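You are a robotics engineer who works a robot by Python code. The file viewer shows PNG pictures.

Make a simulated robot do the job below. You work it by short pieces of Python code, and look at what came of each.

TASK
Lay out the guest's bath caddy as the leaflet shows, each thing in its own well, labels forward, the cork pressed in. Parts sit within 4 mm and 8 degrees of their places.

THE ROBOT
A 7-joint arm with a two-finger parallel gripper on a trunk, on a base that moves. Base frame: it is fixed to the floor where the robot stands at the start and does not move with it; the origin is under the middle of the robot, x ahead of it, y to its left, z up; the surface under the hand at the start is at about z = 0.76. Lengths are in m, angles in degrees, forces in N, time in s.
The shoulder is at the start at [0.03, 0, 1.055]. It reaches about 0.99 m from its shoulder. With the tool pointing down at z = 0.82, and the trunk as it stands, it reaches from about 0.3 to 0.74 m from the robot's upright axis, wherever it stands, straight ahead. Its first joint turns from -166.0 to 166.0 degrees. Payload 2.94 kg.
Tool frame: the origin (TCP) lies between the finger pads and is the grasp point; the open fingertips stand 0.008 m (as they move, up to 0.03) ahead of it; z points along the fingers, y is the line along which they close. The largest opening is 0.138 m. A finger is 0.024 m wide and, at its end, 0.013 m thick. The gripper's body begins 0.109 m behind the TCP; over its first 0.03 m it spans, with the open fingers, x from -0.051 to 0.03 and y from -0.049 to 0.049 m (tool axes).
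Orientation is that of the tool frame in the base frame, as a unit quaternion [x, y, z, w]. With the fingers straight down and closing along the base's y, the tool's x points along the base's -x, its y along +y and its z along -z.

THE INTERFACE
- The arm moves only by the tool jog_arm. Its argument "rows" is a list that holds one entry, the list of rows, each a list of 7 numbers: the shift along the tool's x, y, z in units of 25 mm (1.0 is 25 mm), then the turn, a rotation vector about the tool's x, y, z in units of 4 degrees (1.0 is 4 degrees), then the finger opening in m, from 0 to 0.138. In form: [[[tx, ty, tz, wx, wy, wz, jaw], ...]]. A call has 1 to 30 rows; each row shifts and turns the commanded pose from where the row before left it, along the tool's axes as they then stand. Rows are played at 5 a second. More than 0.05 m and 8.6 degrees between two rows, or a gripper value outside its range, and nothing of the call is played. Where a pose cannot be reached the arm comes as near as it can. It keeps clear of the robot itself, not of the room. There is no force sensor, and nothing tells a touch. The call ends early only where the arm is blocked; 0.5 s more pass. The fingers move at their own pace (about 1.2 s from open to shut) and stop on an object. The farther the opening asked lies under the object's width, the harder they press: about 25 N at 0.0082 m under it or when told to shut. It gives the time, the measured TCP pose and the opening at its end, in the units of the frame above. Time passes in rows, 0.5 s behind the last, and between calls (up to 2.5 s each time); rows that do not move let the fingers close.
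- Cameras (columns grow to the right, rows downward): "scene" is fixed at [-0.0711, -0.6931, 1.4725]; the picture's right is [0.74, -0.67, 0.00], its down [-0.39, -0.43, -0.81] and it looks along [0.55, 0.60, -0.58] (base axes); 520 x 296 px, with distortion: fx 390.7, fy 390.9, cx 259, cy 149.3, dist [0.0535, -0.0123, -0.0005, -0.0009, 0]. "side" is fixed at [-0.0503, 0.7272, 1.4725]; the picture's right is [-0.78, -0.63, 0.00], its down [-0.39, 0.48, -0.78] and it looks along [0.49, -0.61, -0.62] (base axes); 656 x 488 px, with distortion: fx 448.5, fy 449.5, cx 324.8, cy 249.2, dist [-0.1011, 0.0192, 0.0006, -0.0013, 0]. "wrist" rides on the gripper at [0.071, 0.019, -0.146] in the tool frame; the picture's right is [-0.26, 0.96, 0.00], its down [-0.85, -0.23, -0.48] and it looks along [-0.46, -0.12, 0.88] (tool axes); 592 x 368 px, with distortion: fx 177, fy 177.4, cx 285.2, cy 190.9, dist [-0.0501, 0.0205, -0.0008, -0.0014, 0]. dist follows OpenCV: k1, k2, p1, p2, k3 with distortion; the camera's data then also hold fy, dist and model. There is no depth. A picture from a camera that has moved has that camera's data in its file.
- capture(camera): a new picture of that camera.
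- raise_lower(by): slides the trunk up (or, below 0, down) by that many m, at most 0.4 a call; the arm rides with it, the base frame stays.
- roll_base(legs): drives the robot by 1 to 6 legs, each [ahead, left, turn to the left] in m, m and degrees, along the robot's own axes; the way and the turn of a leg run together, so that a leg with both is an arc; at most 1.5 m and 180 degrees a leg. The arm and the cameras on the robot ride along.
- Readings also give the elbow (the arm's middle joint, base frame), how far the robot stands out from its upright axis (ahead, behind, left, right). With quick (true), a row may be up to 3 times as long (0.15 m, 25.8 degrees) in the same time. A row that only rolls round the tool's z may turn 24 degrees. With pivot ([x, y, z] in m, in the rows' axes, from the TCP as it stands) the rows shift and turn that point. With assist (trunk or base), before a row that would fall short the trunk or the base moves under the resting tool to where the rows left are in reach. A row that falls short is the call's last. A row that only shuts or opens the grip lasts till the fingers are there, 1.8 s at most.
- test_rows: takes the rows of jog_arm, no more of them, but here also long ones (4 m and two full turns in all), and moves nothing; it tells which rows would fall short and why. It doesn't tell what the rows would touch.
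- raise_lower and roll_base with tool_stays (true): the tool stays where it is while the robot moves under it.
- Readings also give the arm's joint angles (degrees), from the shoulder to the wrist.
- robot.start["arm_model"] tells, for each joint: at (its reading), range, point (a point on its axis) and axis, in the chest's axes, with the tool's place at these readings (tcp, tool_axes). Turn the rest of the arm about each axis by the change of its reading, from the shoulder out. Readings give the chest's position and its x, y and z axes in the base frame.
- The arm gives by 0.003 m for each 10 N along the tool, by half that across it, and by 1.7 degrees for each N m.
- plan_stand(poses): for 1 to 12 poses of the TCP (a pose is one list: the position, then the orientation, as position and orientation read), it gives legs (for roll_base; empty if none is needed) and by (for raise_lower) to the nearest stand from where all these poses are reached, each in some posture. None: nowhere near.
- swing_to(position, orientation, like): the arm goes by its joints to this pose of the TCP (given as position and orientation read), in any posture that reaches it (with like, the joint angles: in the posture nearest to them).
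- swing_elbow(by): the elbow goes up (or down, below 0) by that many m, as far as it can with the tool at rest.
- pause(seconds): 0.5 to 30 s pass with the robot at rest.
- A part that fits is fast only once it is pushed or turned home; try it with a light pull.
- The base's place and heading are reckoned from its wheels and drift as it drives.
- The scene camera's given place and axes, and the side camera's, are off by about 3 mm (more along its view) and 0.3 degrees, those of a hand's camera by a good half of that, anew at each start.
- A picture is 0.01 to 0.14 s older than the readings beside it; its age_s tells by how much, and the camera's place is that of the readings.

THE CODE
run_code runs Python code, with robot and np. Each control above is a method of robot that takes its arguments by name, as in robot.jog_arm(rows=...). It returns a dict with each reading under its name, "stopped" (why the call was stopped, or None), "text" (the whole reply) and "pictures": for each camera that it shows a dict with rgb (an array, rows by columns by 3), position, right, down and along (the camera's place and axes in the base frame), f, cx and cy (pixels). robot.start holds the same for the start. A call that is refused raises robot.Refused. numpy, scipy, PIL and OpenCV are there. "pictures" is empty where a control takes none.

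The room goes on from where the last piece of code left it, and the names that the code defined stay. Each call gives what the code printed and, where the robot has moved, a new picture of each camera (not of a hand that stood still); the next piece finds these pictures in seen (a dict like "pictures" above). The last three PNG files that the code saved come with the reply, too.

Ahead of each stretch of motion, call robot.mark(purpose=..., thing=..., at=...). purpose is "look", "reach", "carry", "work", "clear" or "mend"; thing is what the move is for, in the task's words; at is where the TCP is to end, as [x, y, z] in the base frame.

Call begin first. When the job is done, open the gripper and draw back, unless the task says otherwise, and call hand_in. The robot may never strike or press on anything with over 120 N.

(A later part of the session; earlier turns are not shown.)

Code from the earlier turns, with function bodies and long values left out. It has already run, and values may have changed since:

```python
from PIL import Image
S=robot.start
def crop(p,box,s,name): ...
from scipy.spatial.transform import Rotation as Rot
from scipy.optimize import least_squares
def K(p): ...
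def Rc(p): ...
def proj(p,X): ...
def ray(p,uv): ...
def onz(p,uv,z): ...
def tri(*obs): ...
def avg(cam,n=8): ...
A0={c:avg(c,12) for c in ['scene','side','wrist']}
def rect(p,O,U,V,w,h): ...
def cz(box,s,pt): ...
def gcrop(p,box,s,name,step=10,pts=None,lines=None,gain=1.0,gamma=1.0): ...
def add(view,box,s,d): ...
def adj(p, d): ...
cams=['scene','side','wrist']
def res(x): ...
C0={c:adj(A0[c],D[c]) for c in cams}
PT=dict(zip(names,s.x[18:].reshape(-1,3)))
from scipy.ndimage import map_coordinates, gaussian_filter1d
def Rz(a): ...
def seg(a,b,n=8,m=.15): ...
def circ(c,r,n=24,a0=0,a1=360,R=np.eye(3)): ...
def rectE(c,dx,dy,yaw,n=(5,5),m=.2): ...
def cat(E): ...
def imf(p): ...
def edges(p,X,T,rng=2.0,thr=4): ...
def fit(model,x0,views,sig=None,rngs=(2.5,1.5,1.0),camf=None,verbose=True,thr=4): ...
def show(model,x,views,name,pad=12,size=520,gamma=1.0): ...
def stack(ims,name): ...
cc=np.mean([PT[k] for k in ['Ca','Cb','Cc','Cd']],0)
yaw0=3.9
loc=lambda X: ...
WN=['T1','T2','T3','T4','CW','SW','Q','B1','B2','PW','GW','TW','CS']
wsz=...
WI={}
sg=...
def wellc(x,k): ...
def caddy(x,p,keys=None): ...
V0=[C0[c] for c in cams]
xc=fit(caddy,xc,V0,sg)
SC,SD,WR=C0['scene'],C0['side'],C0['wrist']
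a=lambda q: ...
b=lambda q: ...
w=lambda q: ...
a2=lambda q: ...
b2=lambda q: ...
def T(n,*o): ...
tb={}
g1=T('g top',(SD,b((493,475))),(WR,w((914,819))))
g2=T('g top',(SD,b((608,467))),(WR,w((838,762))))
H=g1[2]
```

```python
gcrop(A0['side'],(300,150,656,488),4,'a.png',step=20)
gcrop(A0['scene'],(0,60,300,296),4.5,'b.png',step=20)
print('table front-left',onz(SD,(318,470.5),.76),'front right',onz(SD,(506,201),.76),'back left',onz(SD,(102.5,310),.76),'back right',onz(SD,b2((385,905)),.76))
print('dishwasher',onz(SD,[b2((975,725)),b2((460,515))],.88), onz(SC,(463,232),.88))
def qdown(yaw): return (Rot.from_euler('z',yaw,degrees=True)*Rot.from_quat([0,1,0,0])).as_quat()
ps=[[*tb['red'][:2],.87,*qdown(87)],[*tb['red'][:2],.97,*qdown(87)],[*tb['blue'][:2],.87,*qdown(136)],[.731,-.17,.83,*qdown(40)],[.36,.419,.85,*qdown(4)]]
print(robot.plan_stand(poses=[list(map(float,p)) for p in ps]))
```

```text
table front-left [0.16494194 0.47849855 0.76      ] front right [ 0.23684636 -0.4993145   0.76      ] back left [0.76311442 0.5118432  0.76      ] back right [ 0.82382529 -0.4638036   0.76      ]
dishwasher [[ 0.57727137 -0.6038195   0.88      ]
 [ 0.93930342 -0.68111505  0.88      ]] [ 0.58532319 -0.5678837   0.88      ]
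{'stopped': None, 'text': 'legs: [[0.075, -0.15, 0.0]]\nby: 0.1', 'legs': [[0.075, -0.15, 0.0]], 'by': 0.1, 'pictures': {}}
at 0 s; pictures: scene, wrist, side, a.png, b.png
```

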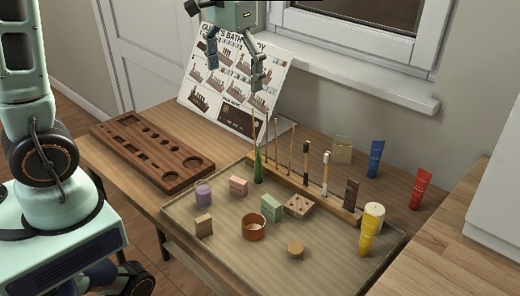

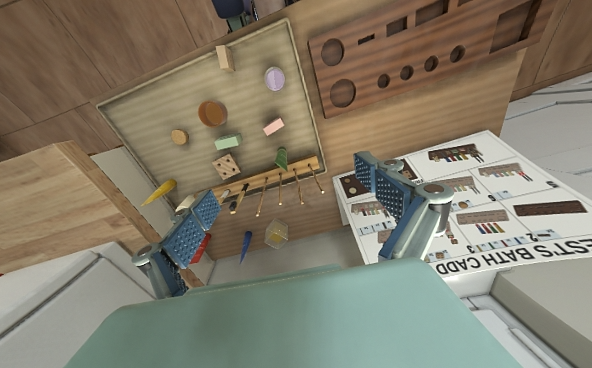

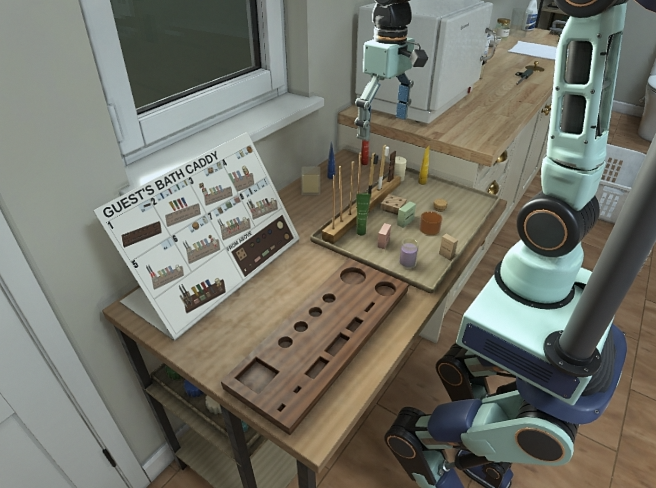

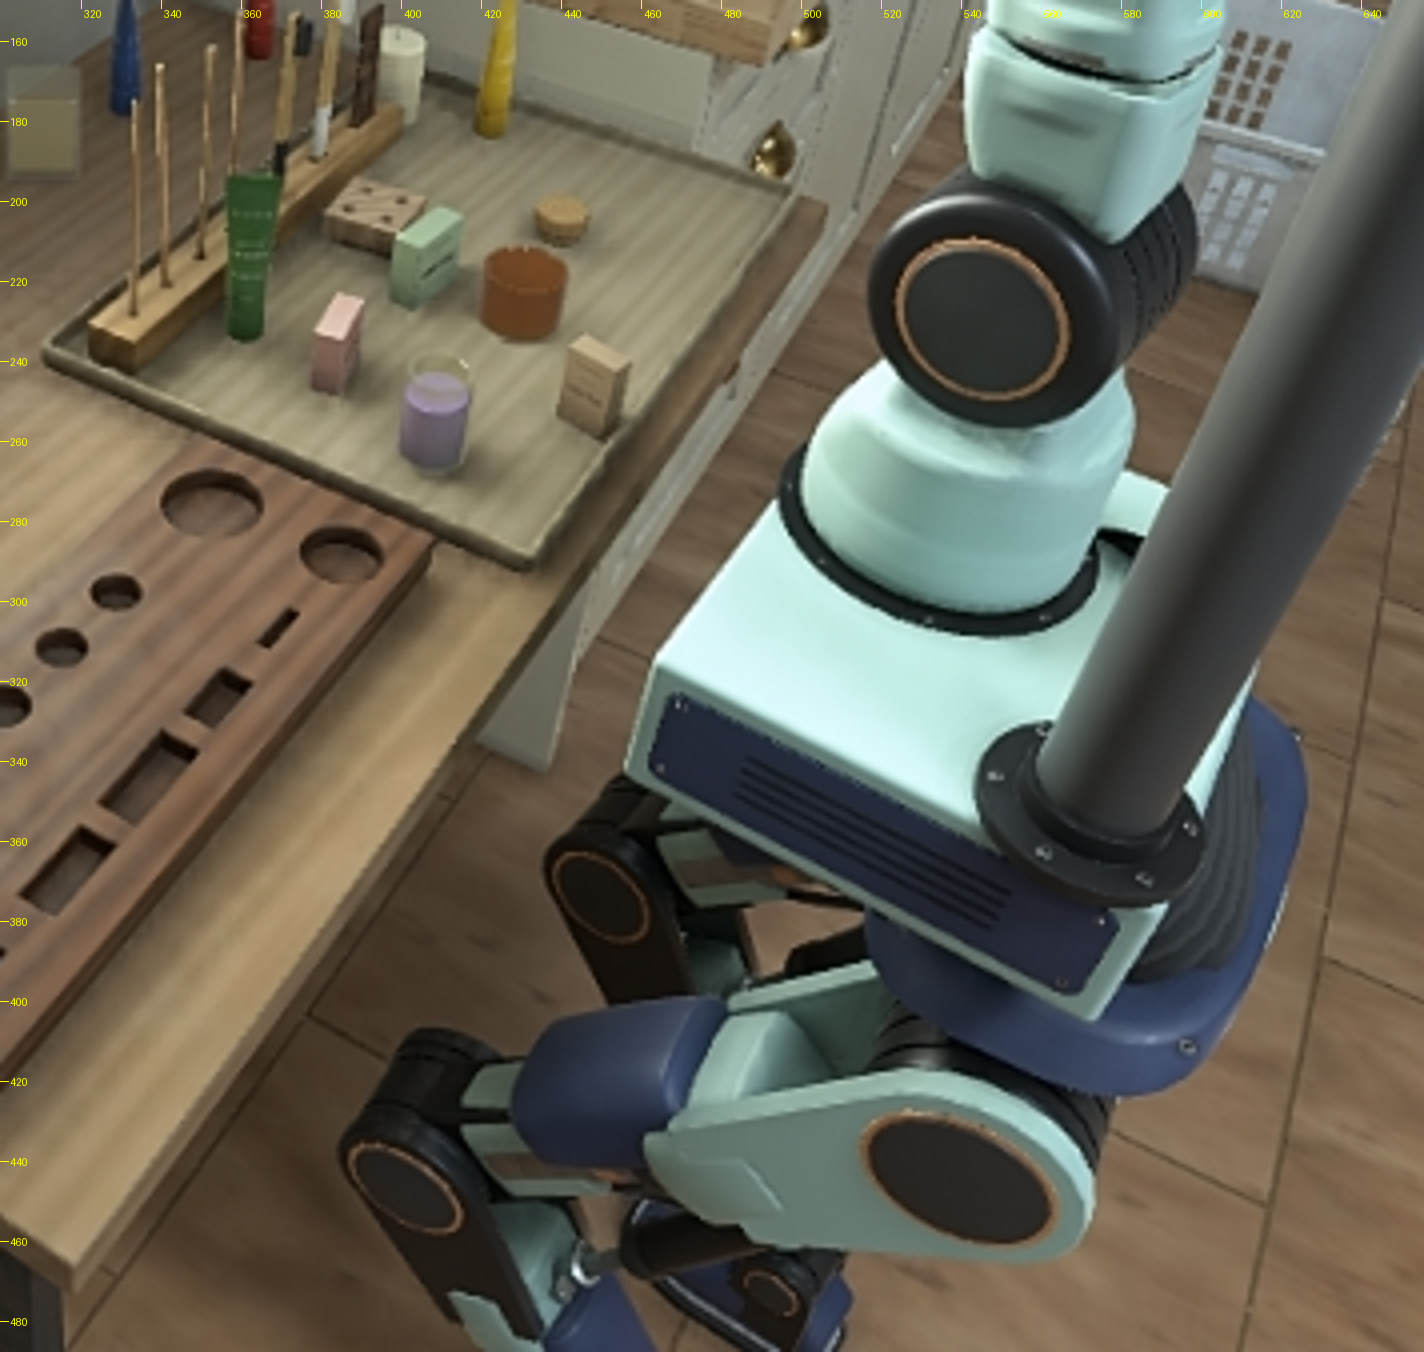

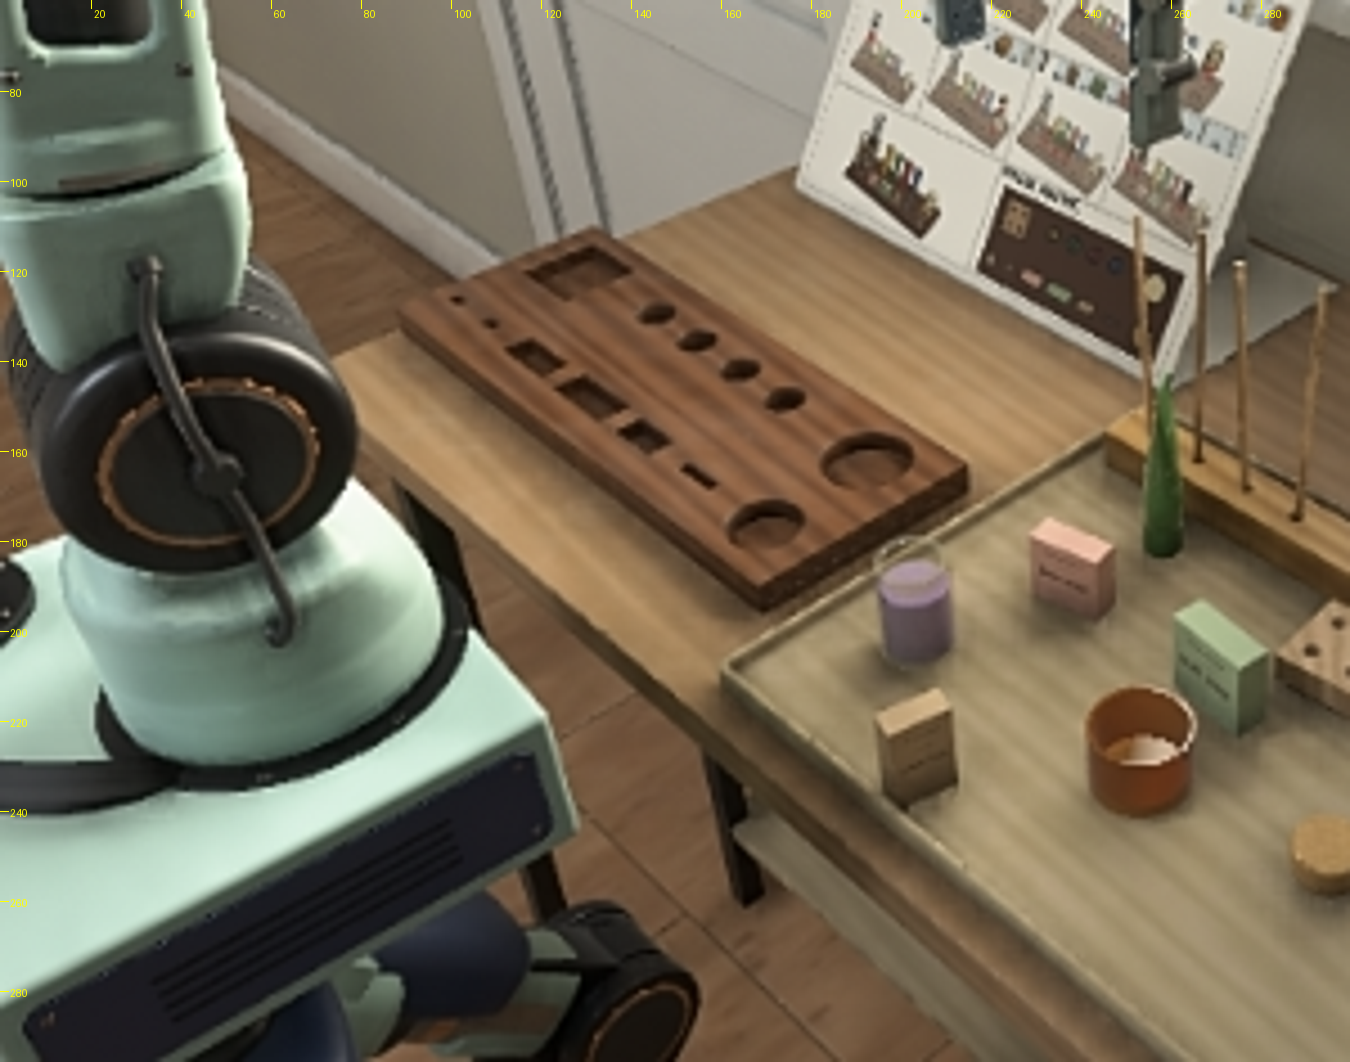

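```python
def Rxy(rx,ry): return Rot.from_rotvec([np.radians(rx),np.radians(ry),0]).as_matrix()
def sil(p,c,ax,r):
    v=c-p['position']; v=v-ax*(v@ax); d=np.linalg.norm(v); v/=d; n=np.cross(ax,v)
    s=min(r/d,.99); k=np.sqrt(1-s*s)
    return c+r*(n*k-v*s),c+r*(-n*k-v*s),v,n
def arc(p,c,ax,r,near=True,n=9,span=70):
    _,_,v,nn=sil(p,c,ax,r); a=np.radians(np.linspace(-span,span,n))[:,None]; v=-v if near else v
    return c+r*(v*np.cos(a)+nn*np.sin(a)),-v*np.sin(a)+nn*np.cos(a)
def tube(x,p):
    # x: bottom centre, yaw of the label's normal, two tilts, cap radius, height, half width
    R=Rxy(x[4],x[5])@Rz(x[3]); c=np.array(x[:3]); r,Ht,wd=x[6:9]; ax=R[:,2]; E=[arc(p,c,ax,r)]
    s1,s2,v,n=sil(p,c+ax*.018,ax,r); b1,b2_,_,_=sil(p,c,ax,r)
    E+=[seg(b1,s1,3,.25),seg(b2_,s2,3,.25)]
    e=R[:,1]*(1 if R[:,1]@n>0 else -1); t=c+ax*Ht
    E.append(seg(t-e*wd,t+e*wd,6,.2))
    s=np.linspace(.08,.92,14)[:,None]; A=r+(wd-r)*s; B=r*(1-s**1.3)+.0008*s
    for sg_ in(1,-1):
        m=n*sg_; ma,mb=m@R[:,1],m@R[:,0]; h=np.sqrt((A*ma)**2+(B*mb)**2)
        X=c+ax*(.018+(Ht-.018)*s)+(A*A*ma*R[:,1]+B*B*mb*R[:,0])/h
        Tn=np.gradient(X,axis=0); E.append((X,Tn/np.linalg.norm(Tn,axis=1)[:,None]))
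    return E
TU={}; ims=[]
for n,yw,z in [('blue',46,.76),('red',-3,.76),('yellow',13.6,.764),('green',-56.5,.764)]:
    x=fit(tube,[*tb[n][:2],z,yw,0,0,.012,.12,.018],V0,[.003,.003,.002,8,.01,.01,.001,.003,.002]); TU[n]=x; print(n,x.round(4),fit.sd[:4].round(4))
    ims.append(show(tube,x,V0,None,size=420,pad=6))
stack(ims,'a.png')
# knees and torso by left-right symmetry
def sym(ul,ur):
    s=least_squares(lambda z:np.r_[proj(SD,z)-ul,proj(SC,z*[1,-1,1])-ur],[.1,.15,.6]); return s.x.round(3),s.fun.round(1)
print('knee',sym((401,446),(138,282))); print('torso top',sym((463.5,314),(121,217))); print('torso low',sym((456,342),(128,243)))
def ony(p,uv,y):
    d=ray(p,uv); return p['position']+d*(y-p['position'][1])/d[1]
print('hip',ony(SD,(540,445),.18),'thigh pad',ony(SD,(428,425),.13),ony(SD,(478,399),.1))
print('table leg',onz(SC,(165,260),0),onz(SC,(122,262),0),onz(SD,(437,343),0))
gcrop(A0['scene'],(185,0,285,100),10,'b.png')
```

```text
view 0 n 49 / 49 med|d| 0.08; view 1 n 47 / 49 med|d| 0.13; view 2 n 49 / 49 med|d| 0.10;
blue [ 0.7374 -0.2756  0.7586 47.2288  0.0001  0.0001  0.0119  0.1209  0.0178] [0.0002 0.0001 0.0003 1.1407]
 view 0 n 48 / 49 med|d| 0.12; view 1 n 47 / 49 med|d| 0.23; view 2 n 47 / 49 med|d| 0.24;
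red [ 0.7097 -0.4211  0.7585 -0.0746  0.      0.0003  0.0118  0.1214  0.0175] [0.0002 0.0001 0.0004 1.2154]
 view 0 n 49 / 49 med|d| 0.25; view 1 n 49 / 49 med|d| 0.27; view 2 n 49 / 49 med|d| 0.28;
yellow [ 0.4869 -0.4228  0.7655  3.9321 -0.0007 -0.0002  0.0126  0.1209  0.0179] [0.0001 0.0002 0.0004 0.9241]
 view 0 n 49 / 49 med|d| 0.22; view 1 n 49 / 49 med|d| 0.23; view 2 n 48 / 49 med|d| 0.14;
green [  0.482   -0.082    0.7651 -55.5274  -0.0001   0.       0.0119   0.1188   0.0177] [0.0002 0.0001 0.0004 1.1826]
knee (array([  48798.075, -150006.544, -240248.662]), array([ 17.2, -35.9,  21.2,  36.7]))
torso top (array([ 1.24 , -4.027, -3.173]), array([-1.7, -7. , -1.3,  7.6]))
torso low (array([ 1.549, -5.185, -5.068]), array([-1.8, -6.7, -1.4,  7.2]))
hip [-0.10951824  0.18        0.71438389] thigh pad [0.11182227 0.13       0.48314284] [0.03151588 0.1        0.63403086]
table leg [0.39432683 0.45826894 0.        ] [0.24640306 0.58194262 0.        ] [ 0.34856862 -0.51973739  0.        ]
at 0 s; pictures: a.png, b.png
```

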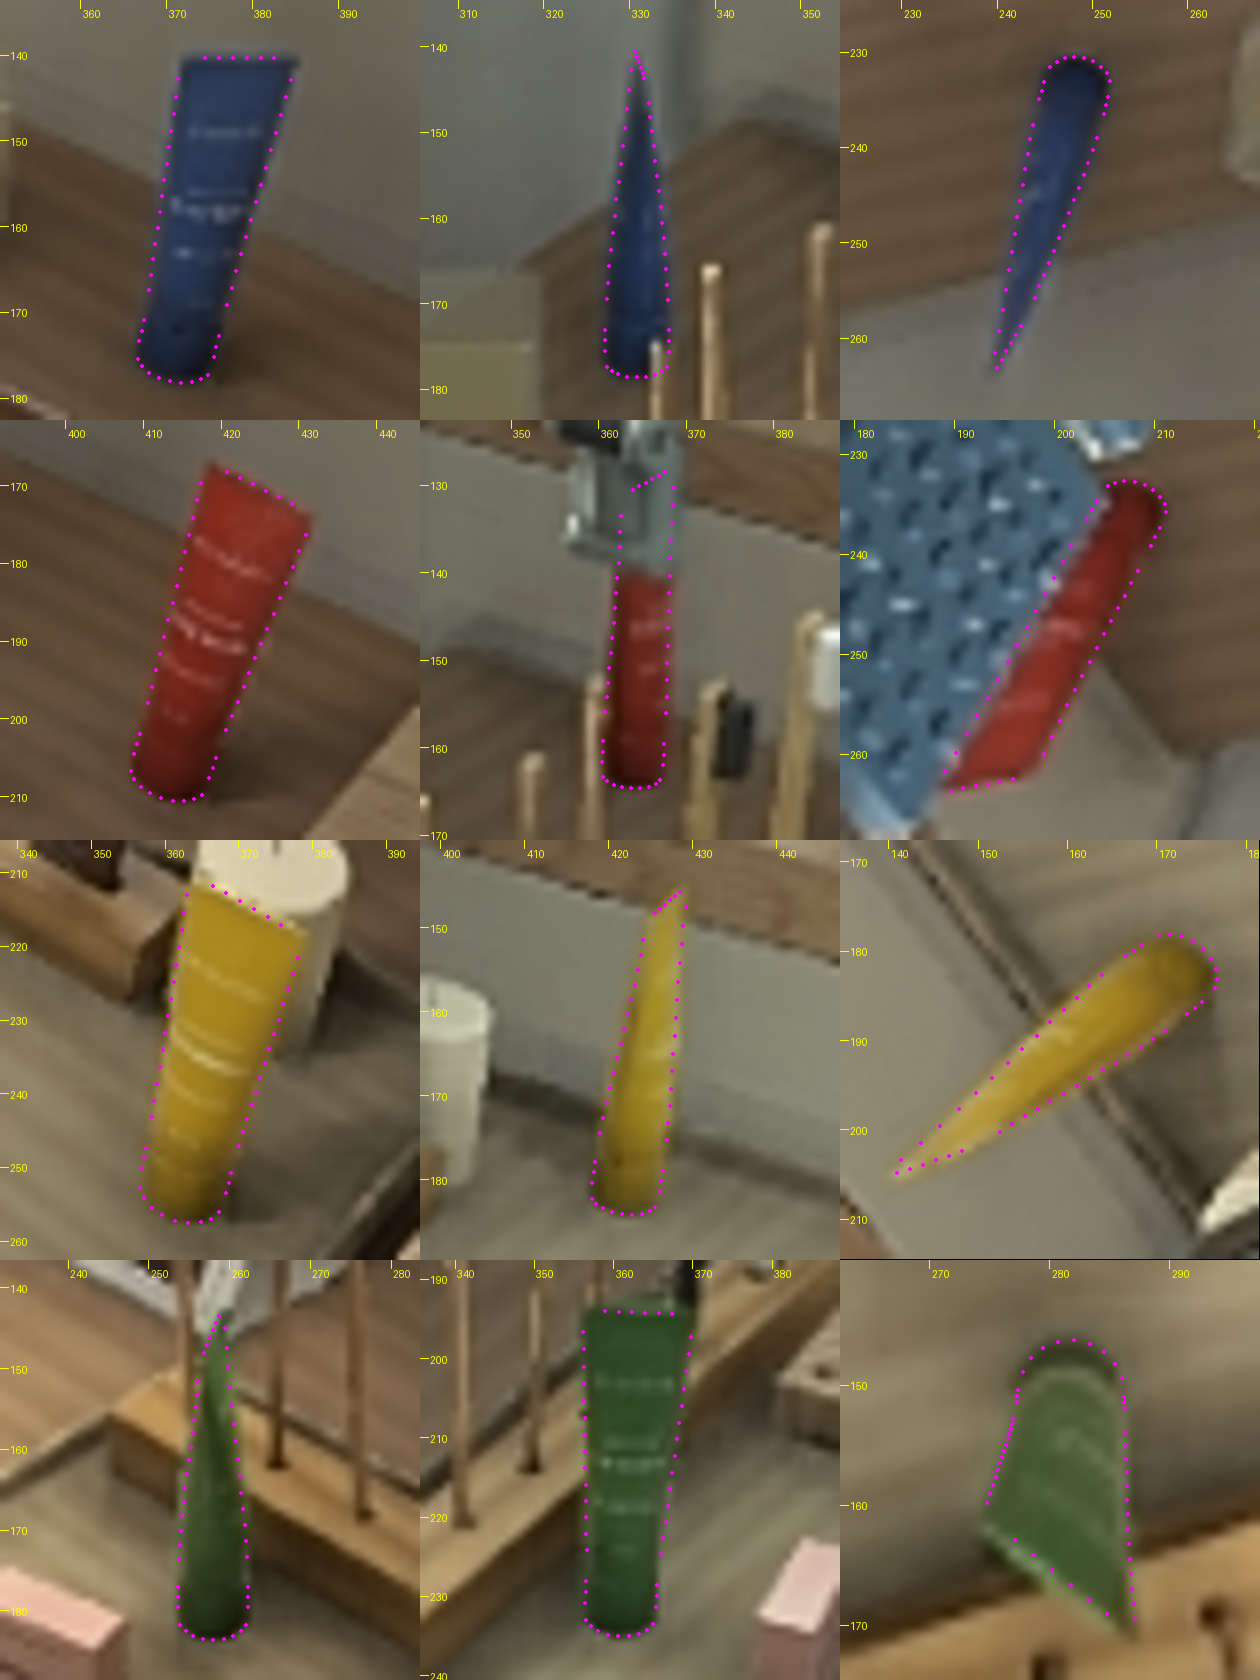

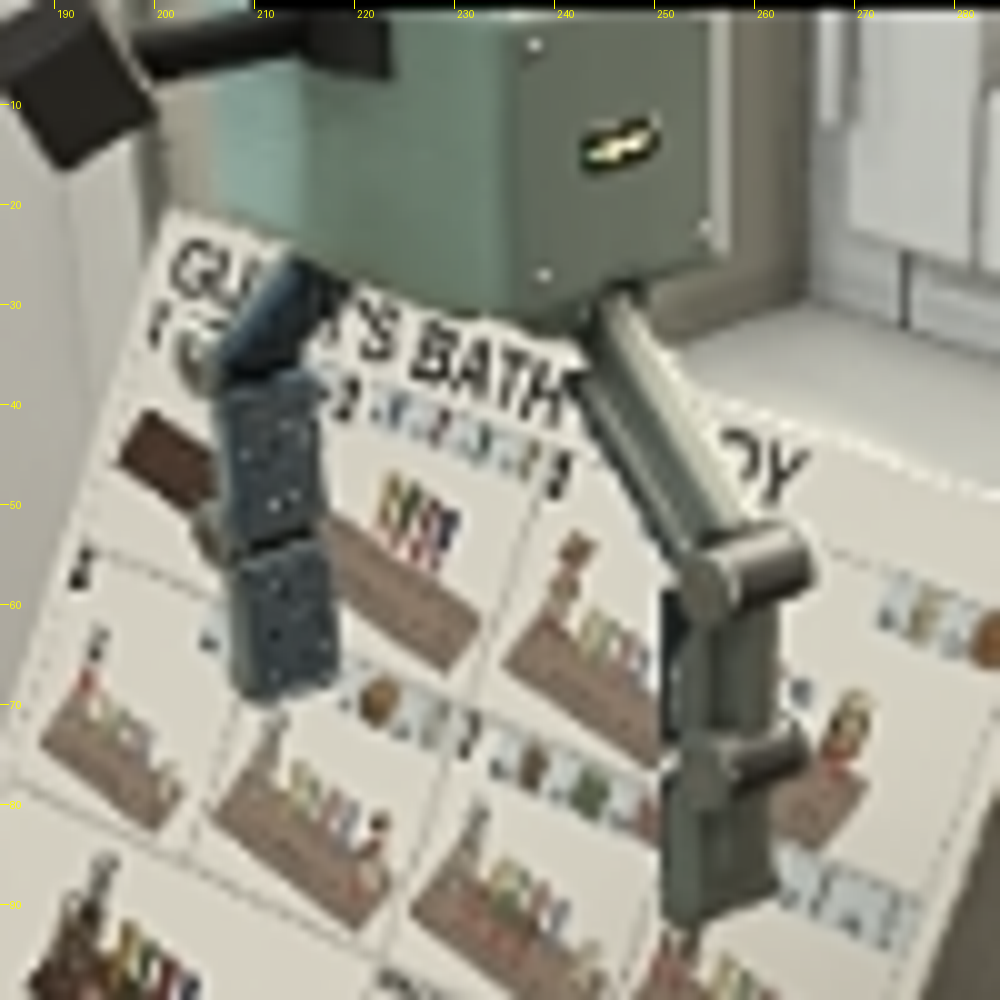

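```python
p0=np.array(S['position']); R0=Rot.from_quat(S['orientation']).as_matrix()
def tool_plane(p,uv,axis,val,p0=p0,R0=R0):
    o=R0.T@(p['position']-p0); d=R0.T@ray(p,uv); return o+d*(val-o[axis])/d[axis]
for q in [(457,929),(517,1043),(430,1172),(348,1043),(335,1072),(422,1200),(300,1395),(170,1265)]: print('pad',tool_plane(WR,w(q),1,-.069).round(4))
c5=lambda q:cz((330,120),5,q)
for q in [(300,212),(368,215),(518,340),(620,370),(430,350),(195,158),(125,170)]: print('knuckle',tool_plane(WR,c5(q),0,.0135).round(4))
print(onz(SD,(463.5,314),.9),onz(SC,(121,217),.9))
print(ony(SD,(401,446),.15),ony(SC,(138,282),-.15))
print('tips in side',[(R0.T@(ony(SD,b2(q),p0[1]-.069)-p0)).round(4) for q in [(745,682),(808,697),(750,580),(812,590)]])
```

```text
pad [ 0.0137 -0.069  -0.0009]
pad [-0.0084 -0.069  -0.0008]
pad [-0.0061 -0.069  -0.0356]
pad [ 0.016 -0.069 -0.036]
pad [ 0.0149 -0.069  -0.0408]
pad [-0.0073 -0.069  -0.0399]
pad [-0.0058 -0.069  -0.0719]
pad [ 0.016 -0.069 -0.074]
knuckle [ 0.0135  0.0776 -0.0325]
knuckle [ 0.0135  0.0836 -0.0381]
knuckle [ 0.0135  0.0789 -0.0716]
knuckle [ 0.0135  0.0823 -0.0793]
knuckle [ 0.0135  0.0713 -0.07  ]
knuckle [ 0.0135  0.0752 -0.0036]
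knuckle [ 0.0135  0.0643 -0.0013]
[0.09951705 0.15420185 0.9       ] [ 0.10123878 -0.09486655  0.9       ]
[0.15863872 0.15       0.35454845] [ 0.08206814 -0.15        0.76443176]
tips in side [array([-0.0079, -0.069 ,  0.0063]), array([ 0.0156, -0.069 ,  0.0052]), array([-0.0096, -0.0691, -0.0273]), array([ 0.0129, -0.0691, -0.0295])]
at 0 s; pictures: none, as the robot has not moved
```

```python
gcrop(A0['scene'],(250,0,470,140),6,'a.png')
gcrop(A0['side'],(110,0,350,190),6,'b.png')
gcrop(A0['wrist'],(130,200,592,368),3.4,'c.png',step=20)
```

```text
at 0 s; pictures: a.png, b.png, c.png
```

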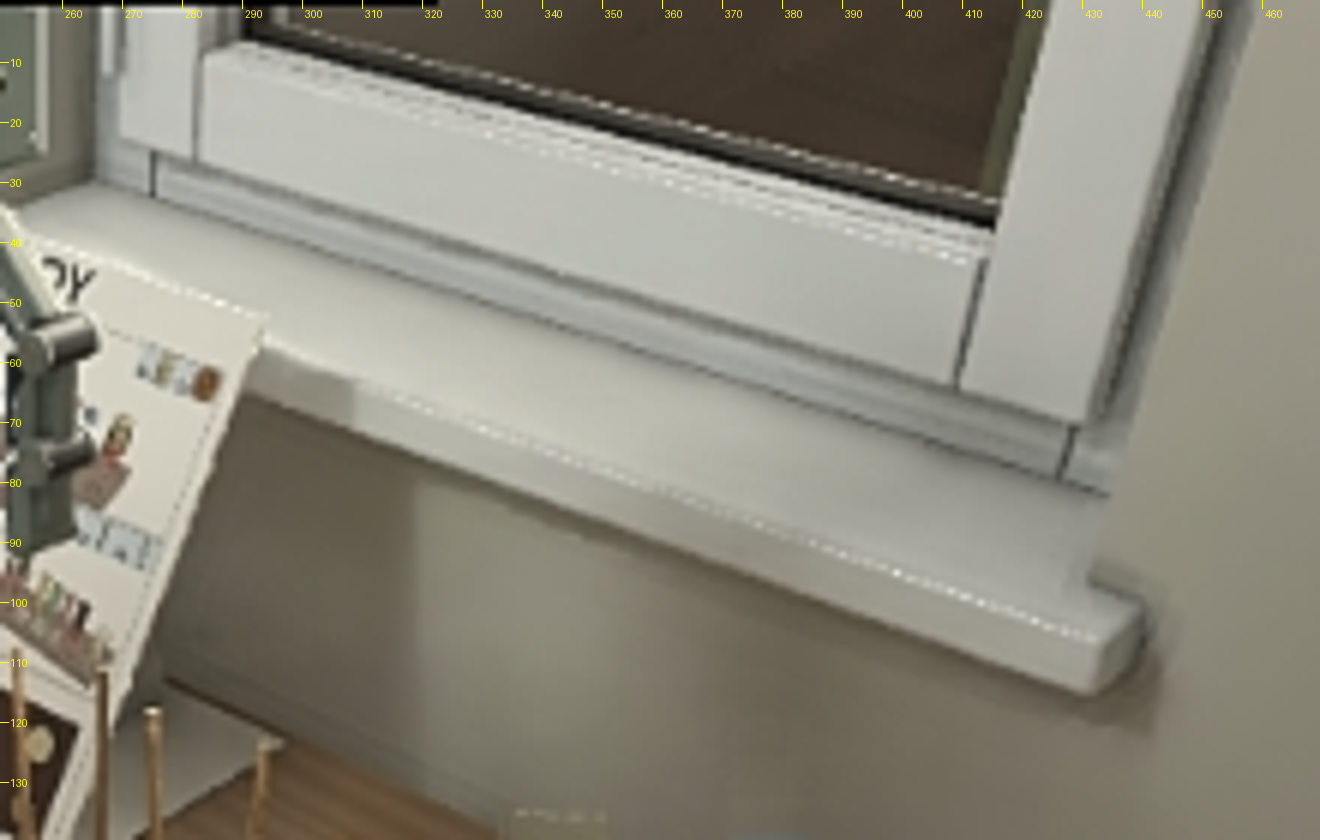

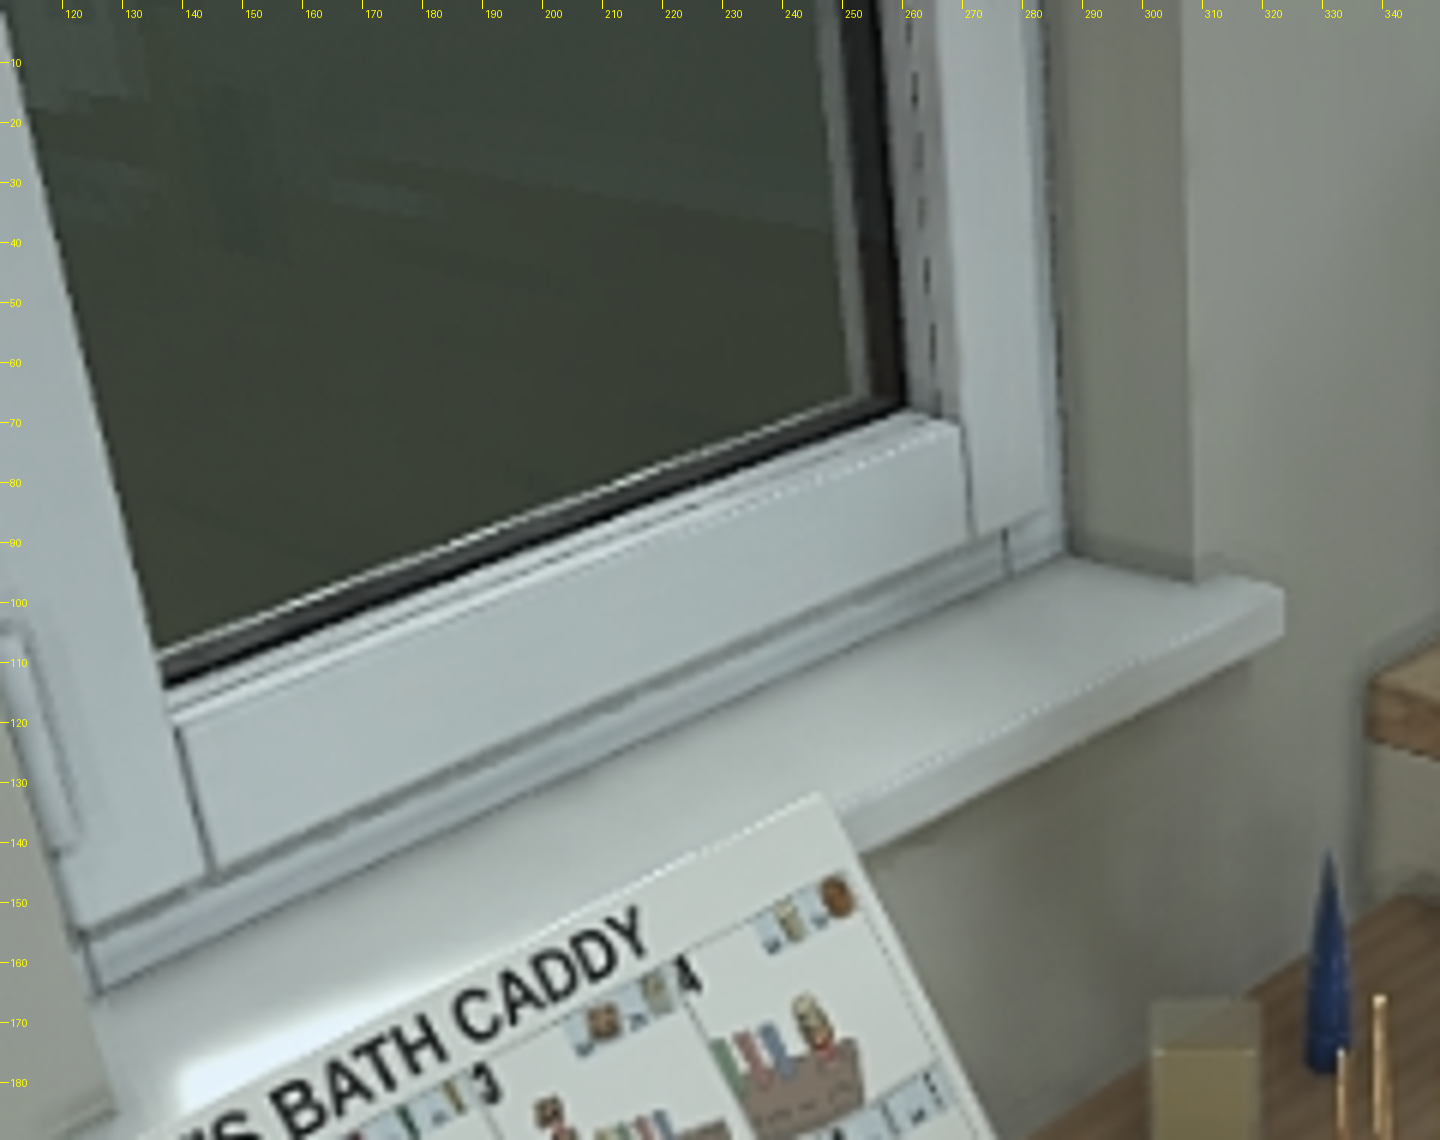

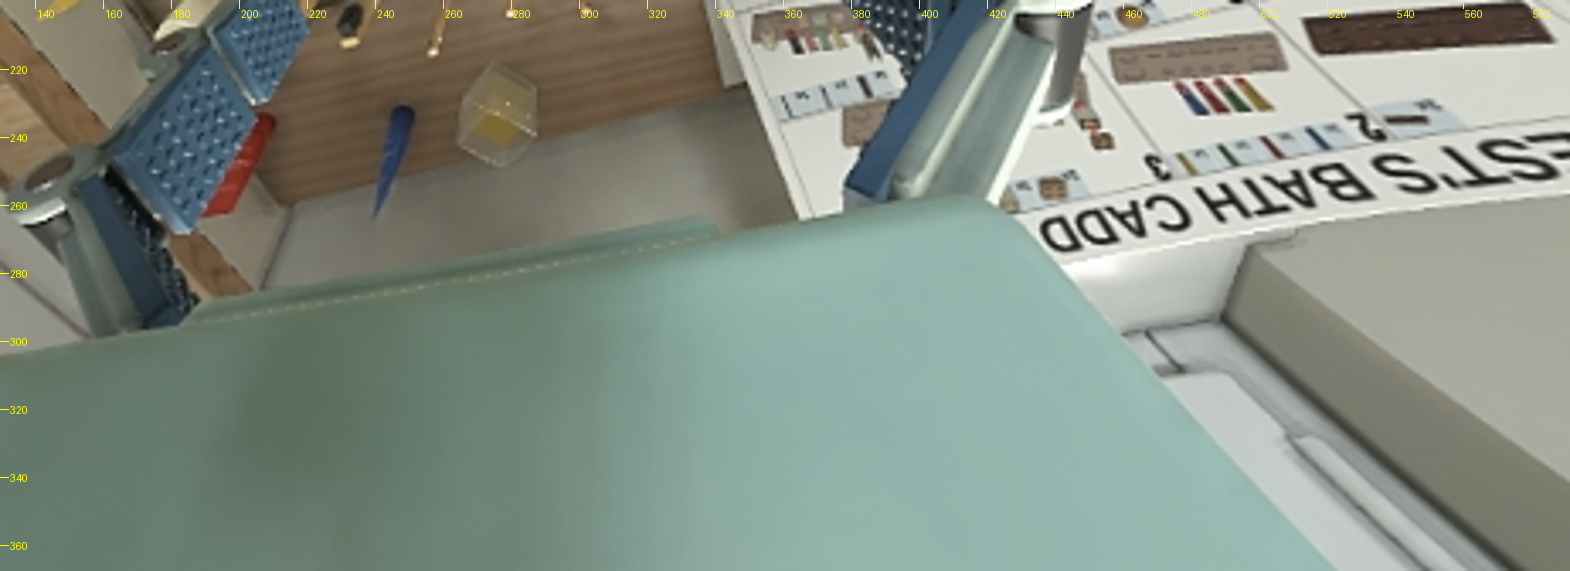

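```python
s6=lambda q:cz((250,0),6,q); d6=lambda q:cz((110,0),6,q)
sa=T('sill front top',(SC,s6((1103,640))),(SD,d6((1283,592)))); T('sill front bottom',(SC,s6((1092,697))),(SD,d6((1283,634))))
T('reveal',(SC,s6((1088,585))),(SD,d6((1197,582))))
print('sill edge',onz(SC,[s6((400,400)),s6((897,573))],sa[2]).round(3),onz(SD,[d6((880,790))],sa[2]).round(3))
def boxE(c,R,dx,dy,h,p,n=5,alledges=False,skip_bottom=False):
    c=np.asarray(c,float); E=[]; k=[np.array([sx*dx/2,sy*dy/2,0]) for sx,sy in [(-1,-1),(1,-1),(1,1),(-1,1)]]; Z=np.array([0,0,h]); W=lambda v:c+R@v
    if '_vis' not in boxE.__dict__: boxE._vis={}
    nr=[np.array(v) for v in [(0,-1,0),(1,0,0),(0,1,0),(-1,0,0)]]
    for i in range(4): E.append(seg(W(k[i]+Z),W(k[(i+1)%4]+Z),n,.18))
    key=(tuple(np.round(p['position'],2)),boxE.tag)
    if key not in boxE._vis: boxE._vis[key]=[(R@nr[i])@(p['position']-W((k[i]+k[(i+1)%4])/2))>0.01 for i in range(4)]
    vis=boxE._vis[key]
    for i in range(4):
        if vis[i] and not skip_bottom: E.append(seg(W(k[i]),W(k[(i+1)%4]),n,.18))
        if vis[i] or vis[i-1]: E.append(seg(W(k[i]),W(k[i]+Z),n,.18))
    return E
def box(x,p): return boxE(x[:3],Rxy(x[4],x[5])@Rz(x[3]),x[6],x[7],x[8],p)
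def newtag(): boxE.tag=np.random.rand()
newtag()
for q in [(850,1186),(917,1228),(856,1287),(777,1242)]: print(onz(WR,w(q),.8274).round(4))
xb=fit(box,[.731,-.169,.759,40,0,0,.046,.046,.068],V0,[.003,.003,.001,8,.01,.01,.003,.003,.004],thr=2); print(xb.round(4))
show(box,xb,V0,'a.png',size=520,pad=6)
near=[[.259,-.139,.82,*qdown(-10)],[.31,-.04,.83,*qdown(0)],[.345,-.21,.81,*qdown(0)],[.2784,.4416,.95,*qdown(94)],[.36,.419,1.08,*qdown(4)],[.303,.077,.83,*qdown(4)]]
print(robot.plan_stand(poses=[list(map(float,p)) for p in ps+near])['text'])
print(robot.plan_stand(poses=[list(map(float,p)) for p in near])['text'])
```

```text
sill front top [ 0.8304 -0.3513  0.9764] [[-0.2, 0.4], [-0.1, -0.3]]
sill front bottom [ 0.8316 -0.3537  0.951 ] [[0.1, -0.2], [0.1, 0.2]]
reveal [ 0.8667 -0.325   0.9796] [[0.1, -0.1], [0.0, 0.1]]
sill edge [[ 0.804  0.008  0.976]
 [ 0.823 -0.261  0.976]] [ 0.809 -0.039  0.976]
[ 0.7013 -0.1593  0.8274]
[ 0.7375 -0.1339  0.8274]
[ 0.7701 -0.1762  0.8274]
[ 0.728  -0.2069  0.8274]
 view 0 n 40 / 45 med|d| 0.40; view 1 n 35 / 35 med|d| 0.25; view 2 n 45 / 45 med|d| 0.27;
[ 0.7319 -0.1702  0.7592 38.8942  0.0001  0.      0.0537  0.052   0.0719]
legs: None
by: None
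legs: []
by: 0.1
at 0 s; pictures: scene, wrist, side, a.png
```

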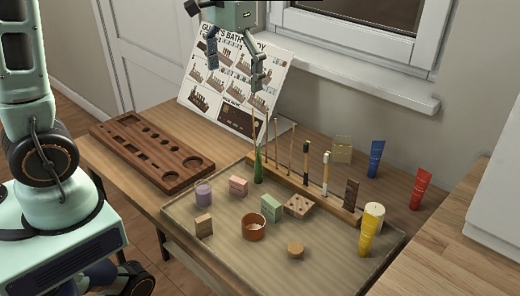

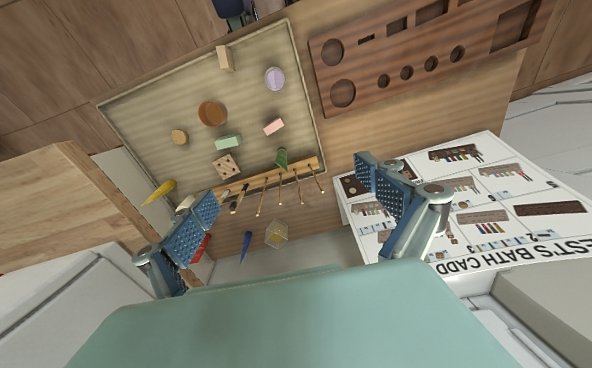

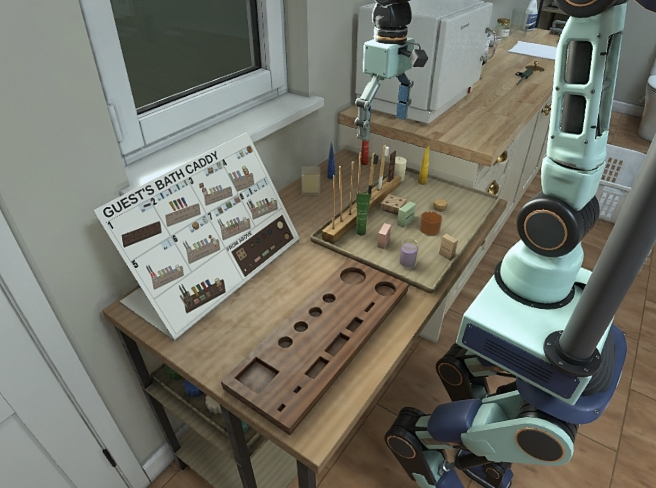

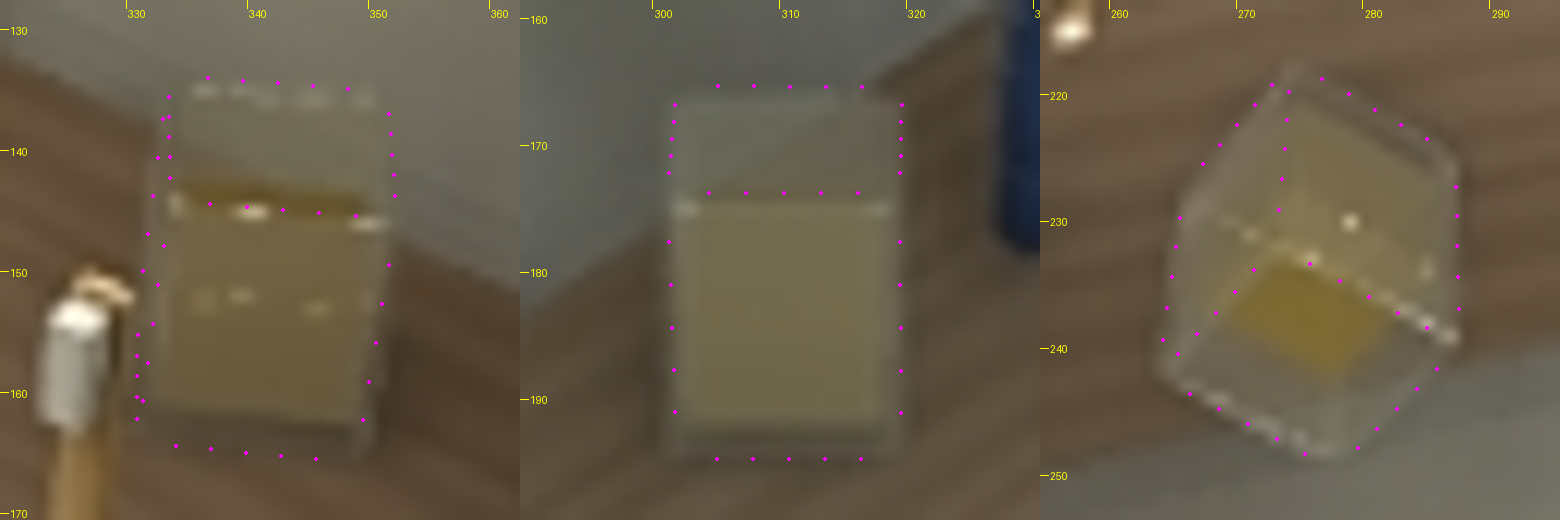

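```python
def cylE(c,R,r,h,p,inner=None,bottom=True,n=20):
    c=np.asarray(c,float); ax=R[:,2]; E=[circ(c+ax*h,r,n,R=R)]
    if inner: E.append(circ(c+ax*h,inner,n,R=R))
    if bottom: E.append(arc(p,c,ax,r))
    s1,s2,_,_=sil(p,c+ax*h,ax,r); b1,b2_,_,_=sil(p,c,ax,r)
    return E+[seg(b1,s1,5,.15),seg(b2_,s2,5,.15)]
def cyl(x,p): return cylE(x[:3],Rxy(x[3],x[4]),x[5],x[6],p)
OB={}; ims=[]
cupc=T('cup',(SC,a2((588,970))),(SD,b((1090,660))),(WR,w((455,473))))
sal=T('salts',(SC,a2((176,678))),(SD,b((920,865))),(WR,w((835,262))))
for n,x0,vs in [('cup',[*cupc[:2],.764,0,0,.028,cupc[2]-.764],V0),('salts',[*sal[:2],.764,0,0,.022,sal[2]-.764],V0),('candle',[.5593,-.3925,.764,0,0,.022,.068],V0[:2]),('cork',[*PT['cork'][:2],.776,0,0,.019,.011],V0)]:
    x=fit(cyl,x0,vs,[.003,.003,.002,.01,.01,.002,.003],thr=2); OB[n]=x; print(n,x.round(4)); ims.append(show(cyl,x,vs,None,size=400,pad=5))
stack(ims,'a.png'); ims=[]
for n,k,dims in [('pink','p',[.018,.047]),('mint','g',[.020,.054]),('tan','t',[.036,.016]),('lid','l',[.054,.054])]:
    Q=np.array([PT[k+i] for i in ('abcd' if k=='l' else '1234')]); c=Q.mean(0)
    yw={'pink':15,'mint':-2,'tan':-10,'lid':9}[n]; z0=.776 if n=='lid' else .764
    newtag(); x=fit(box,[c[0],c[1],z0,yw,0,0,*dims,c[2]-z0],V0,[.003,.003,.002,4,.01,.01,.002,.002,.003]); OB[n]=x; print(n,x.round(4)); ims.append(show(box,x,V0,None,size=400,pad=5))
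stack(ims,'b.png')
```

```text
cup [ 0.3472 -0.2125  0.804 ] [[-0.2, -0.0], [0.3, 0.0], [0.2, 0.5]]
salts [ 0.3209 -0.0517  0.8276] [[0.3, 0.1], [0.4, -0.1], [0.6, 0.0]]
 view 0 n 39 / 39 med|d| 0.21; view 1 n 39 / 39 med|d| 0.18; view 2 n 37 / 39 med|d| 0.17;
cup [ 0.3472 -0.2131  0.7655 -0.      0.0001  0.0277  0.0389]
 view 0 n 37 / 39 med|d| 0.20; view 1 n 36 / 39 med|d| 0.20; view 2 n 39 / 39 med|d| 0.15;
salts [ 0.3212 -0.0521  0.7687  0.0001  0.0003  0.0203  0.0609]
 view 0 n 37 / 39 med|d| 0.17; view 1 n 38 / 39 med|d| 0.24;
candle [ 0.5619 -0.3918  0.7639 -0.0001 -0.0002  0.023   0.0672]
 view 0 n 39 / 39 med|d| 0.37; view 1 n 38 / 39 med|d| 0.33; view 2 n 39 / 39 med|d| 0.20;
cork [ 0.3735 -0.3221  0.769  -0.0002 -0.      0.0176  0.0178]
 view 0 n 45 / 45 med|d| 0.07; view 1 n 45 / 45 med|d| 0.13; view 2 n 40 / 45 med|d| 0.25;
pink [ 0.411  -0.0819  0.7651 16.0694  0.0003 -0.      0.0186  0.0474  0.0454]
 view 0 n 44 / 45 med|d| 0.09; view 1 n 44 / 45 med|d| 0.10; view 2 n 44 / 45 med|d| 0.11;
mint [ 0.4158 -0.2004  0.7647 -2.7799 -0.0003  0.0001  0.0208  0.0538  0.0518]
 view 0 n 43 / 45 med|d| 0.13; view 1 n 45 / 45 med|d| 0.10; view 2 n 43 / 45 med|d| 0.17;
tan [ 0.259  -0.1393  0.7646 -9.4683  0.0001  0.0006  0.0356  0.0165  0.0561]
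 view 0 n 43 / 45 med|d| 0.20; view 1 n 44 / 45 med|d| 0.13; view 2 n 43 / 45 med|d| 0.32;
lid [ 0.4791 -0.2364  0.7742  9.5871  0.0001 -0.0003  0.0554  0.0566  0.0161]
at 0 s; pictures: a.png, b.png
```

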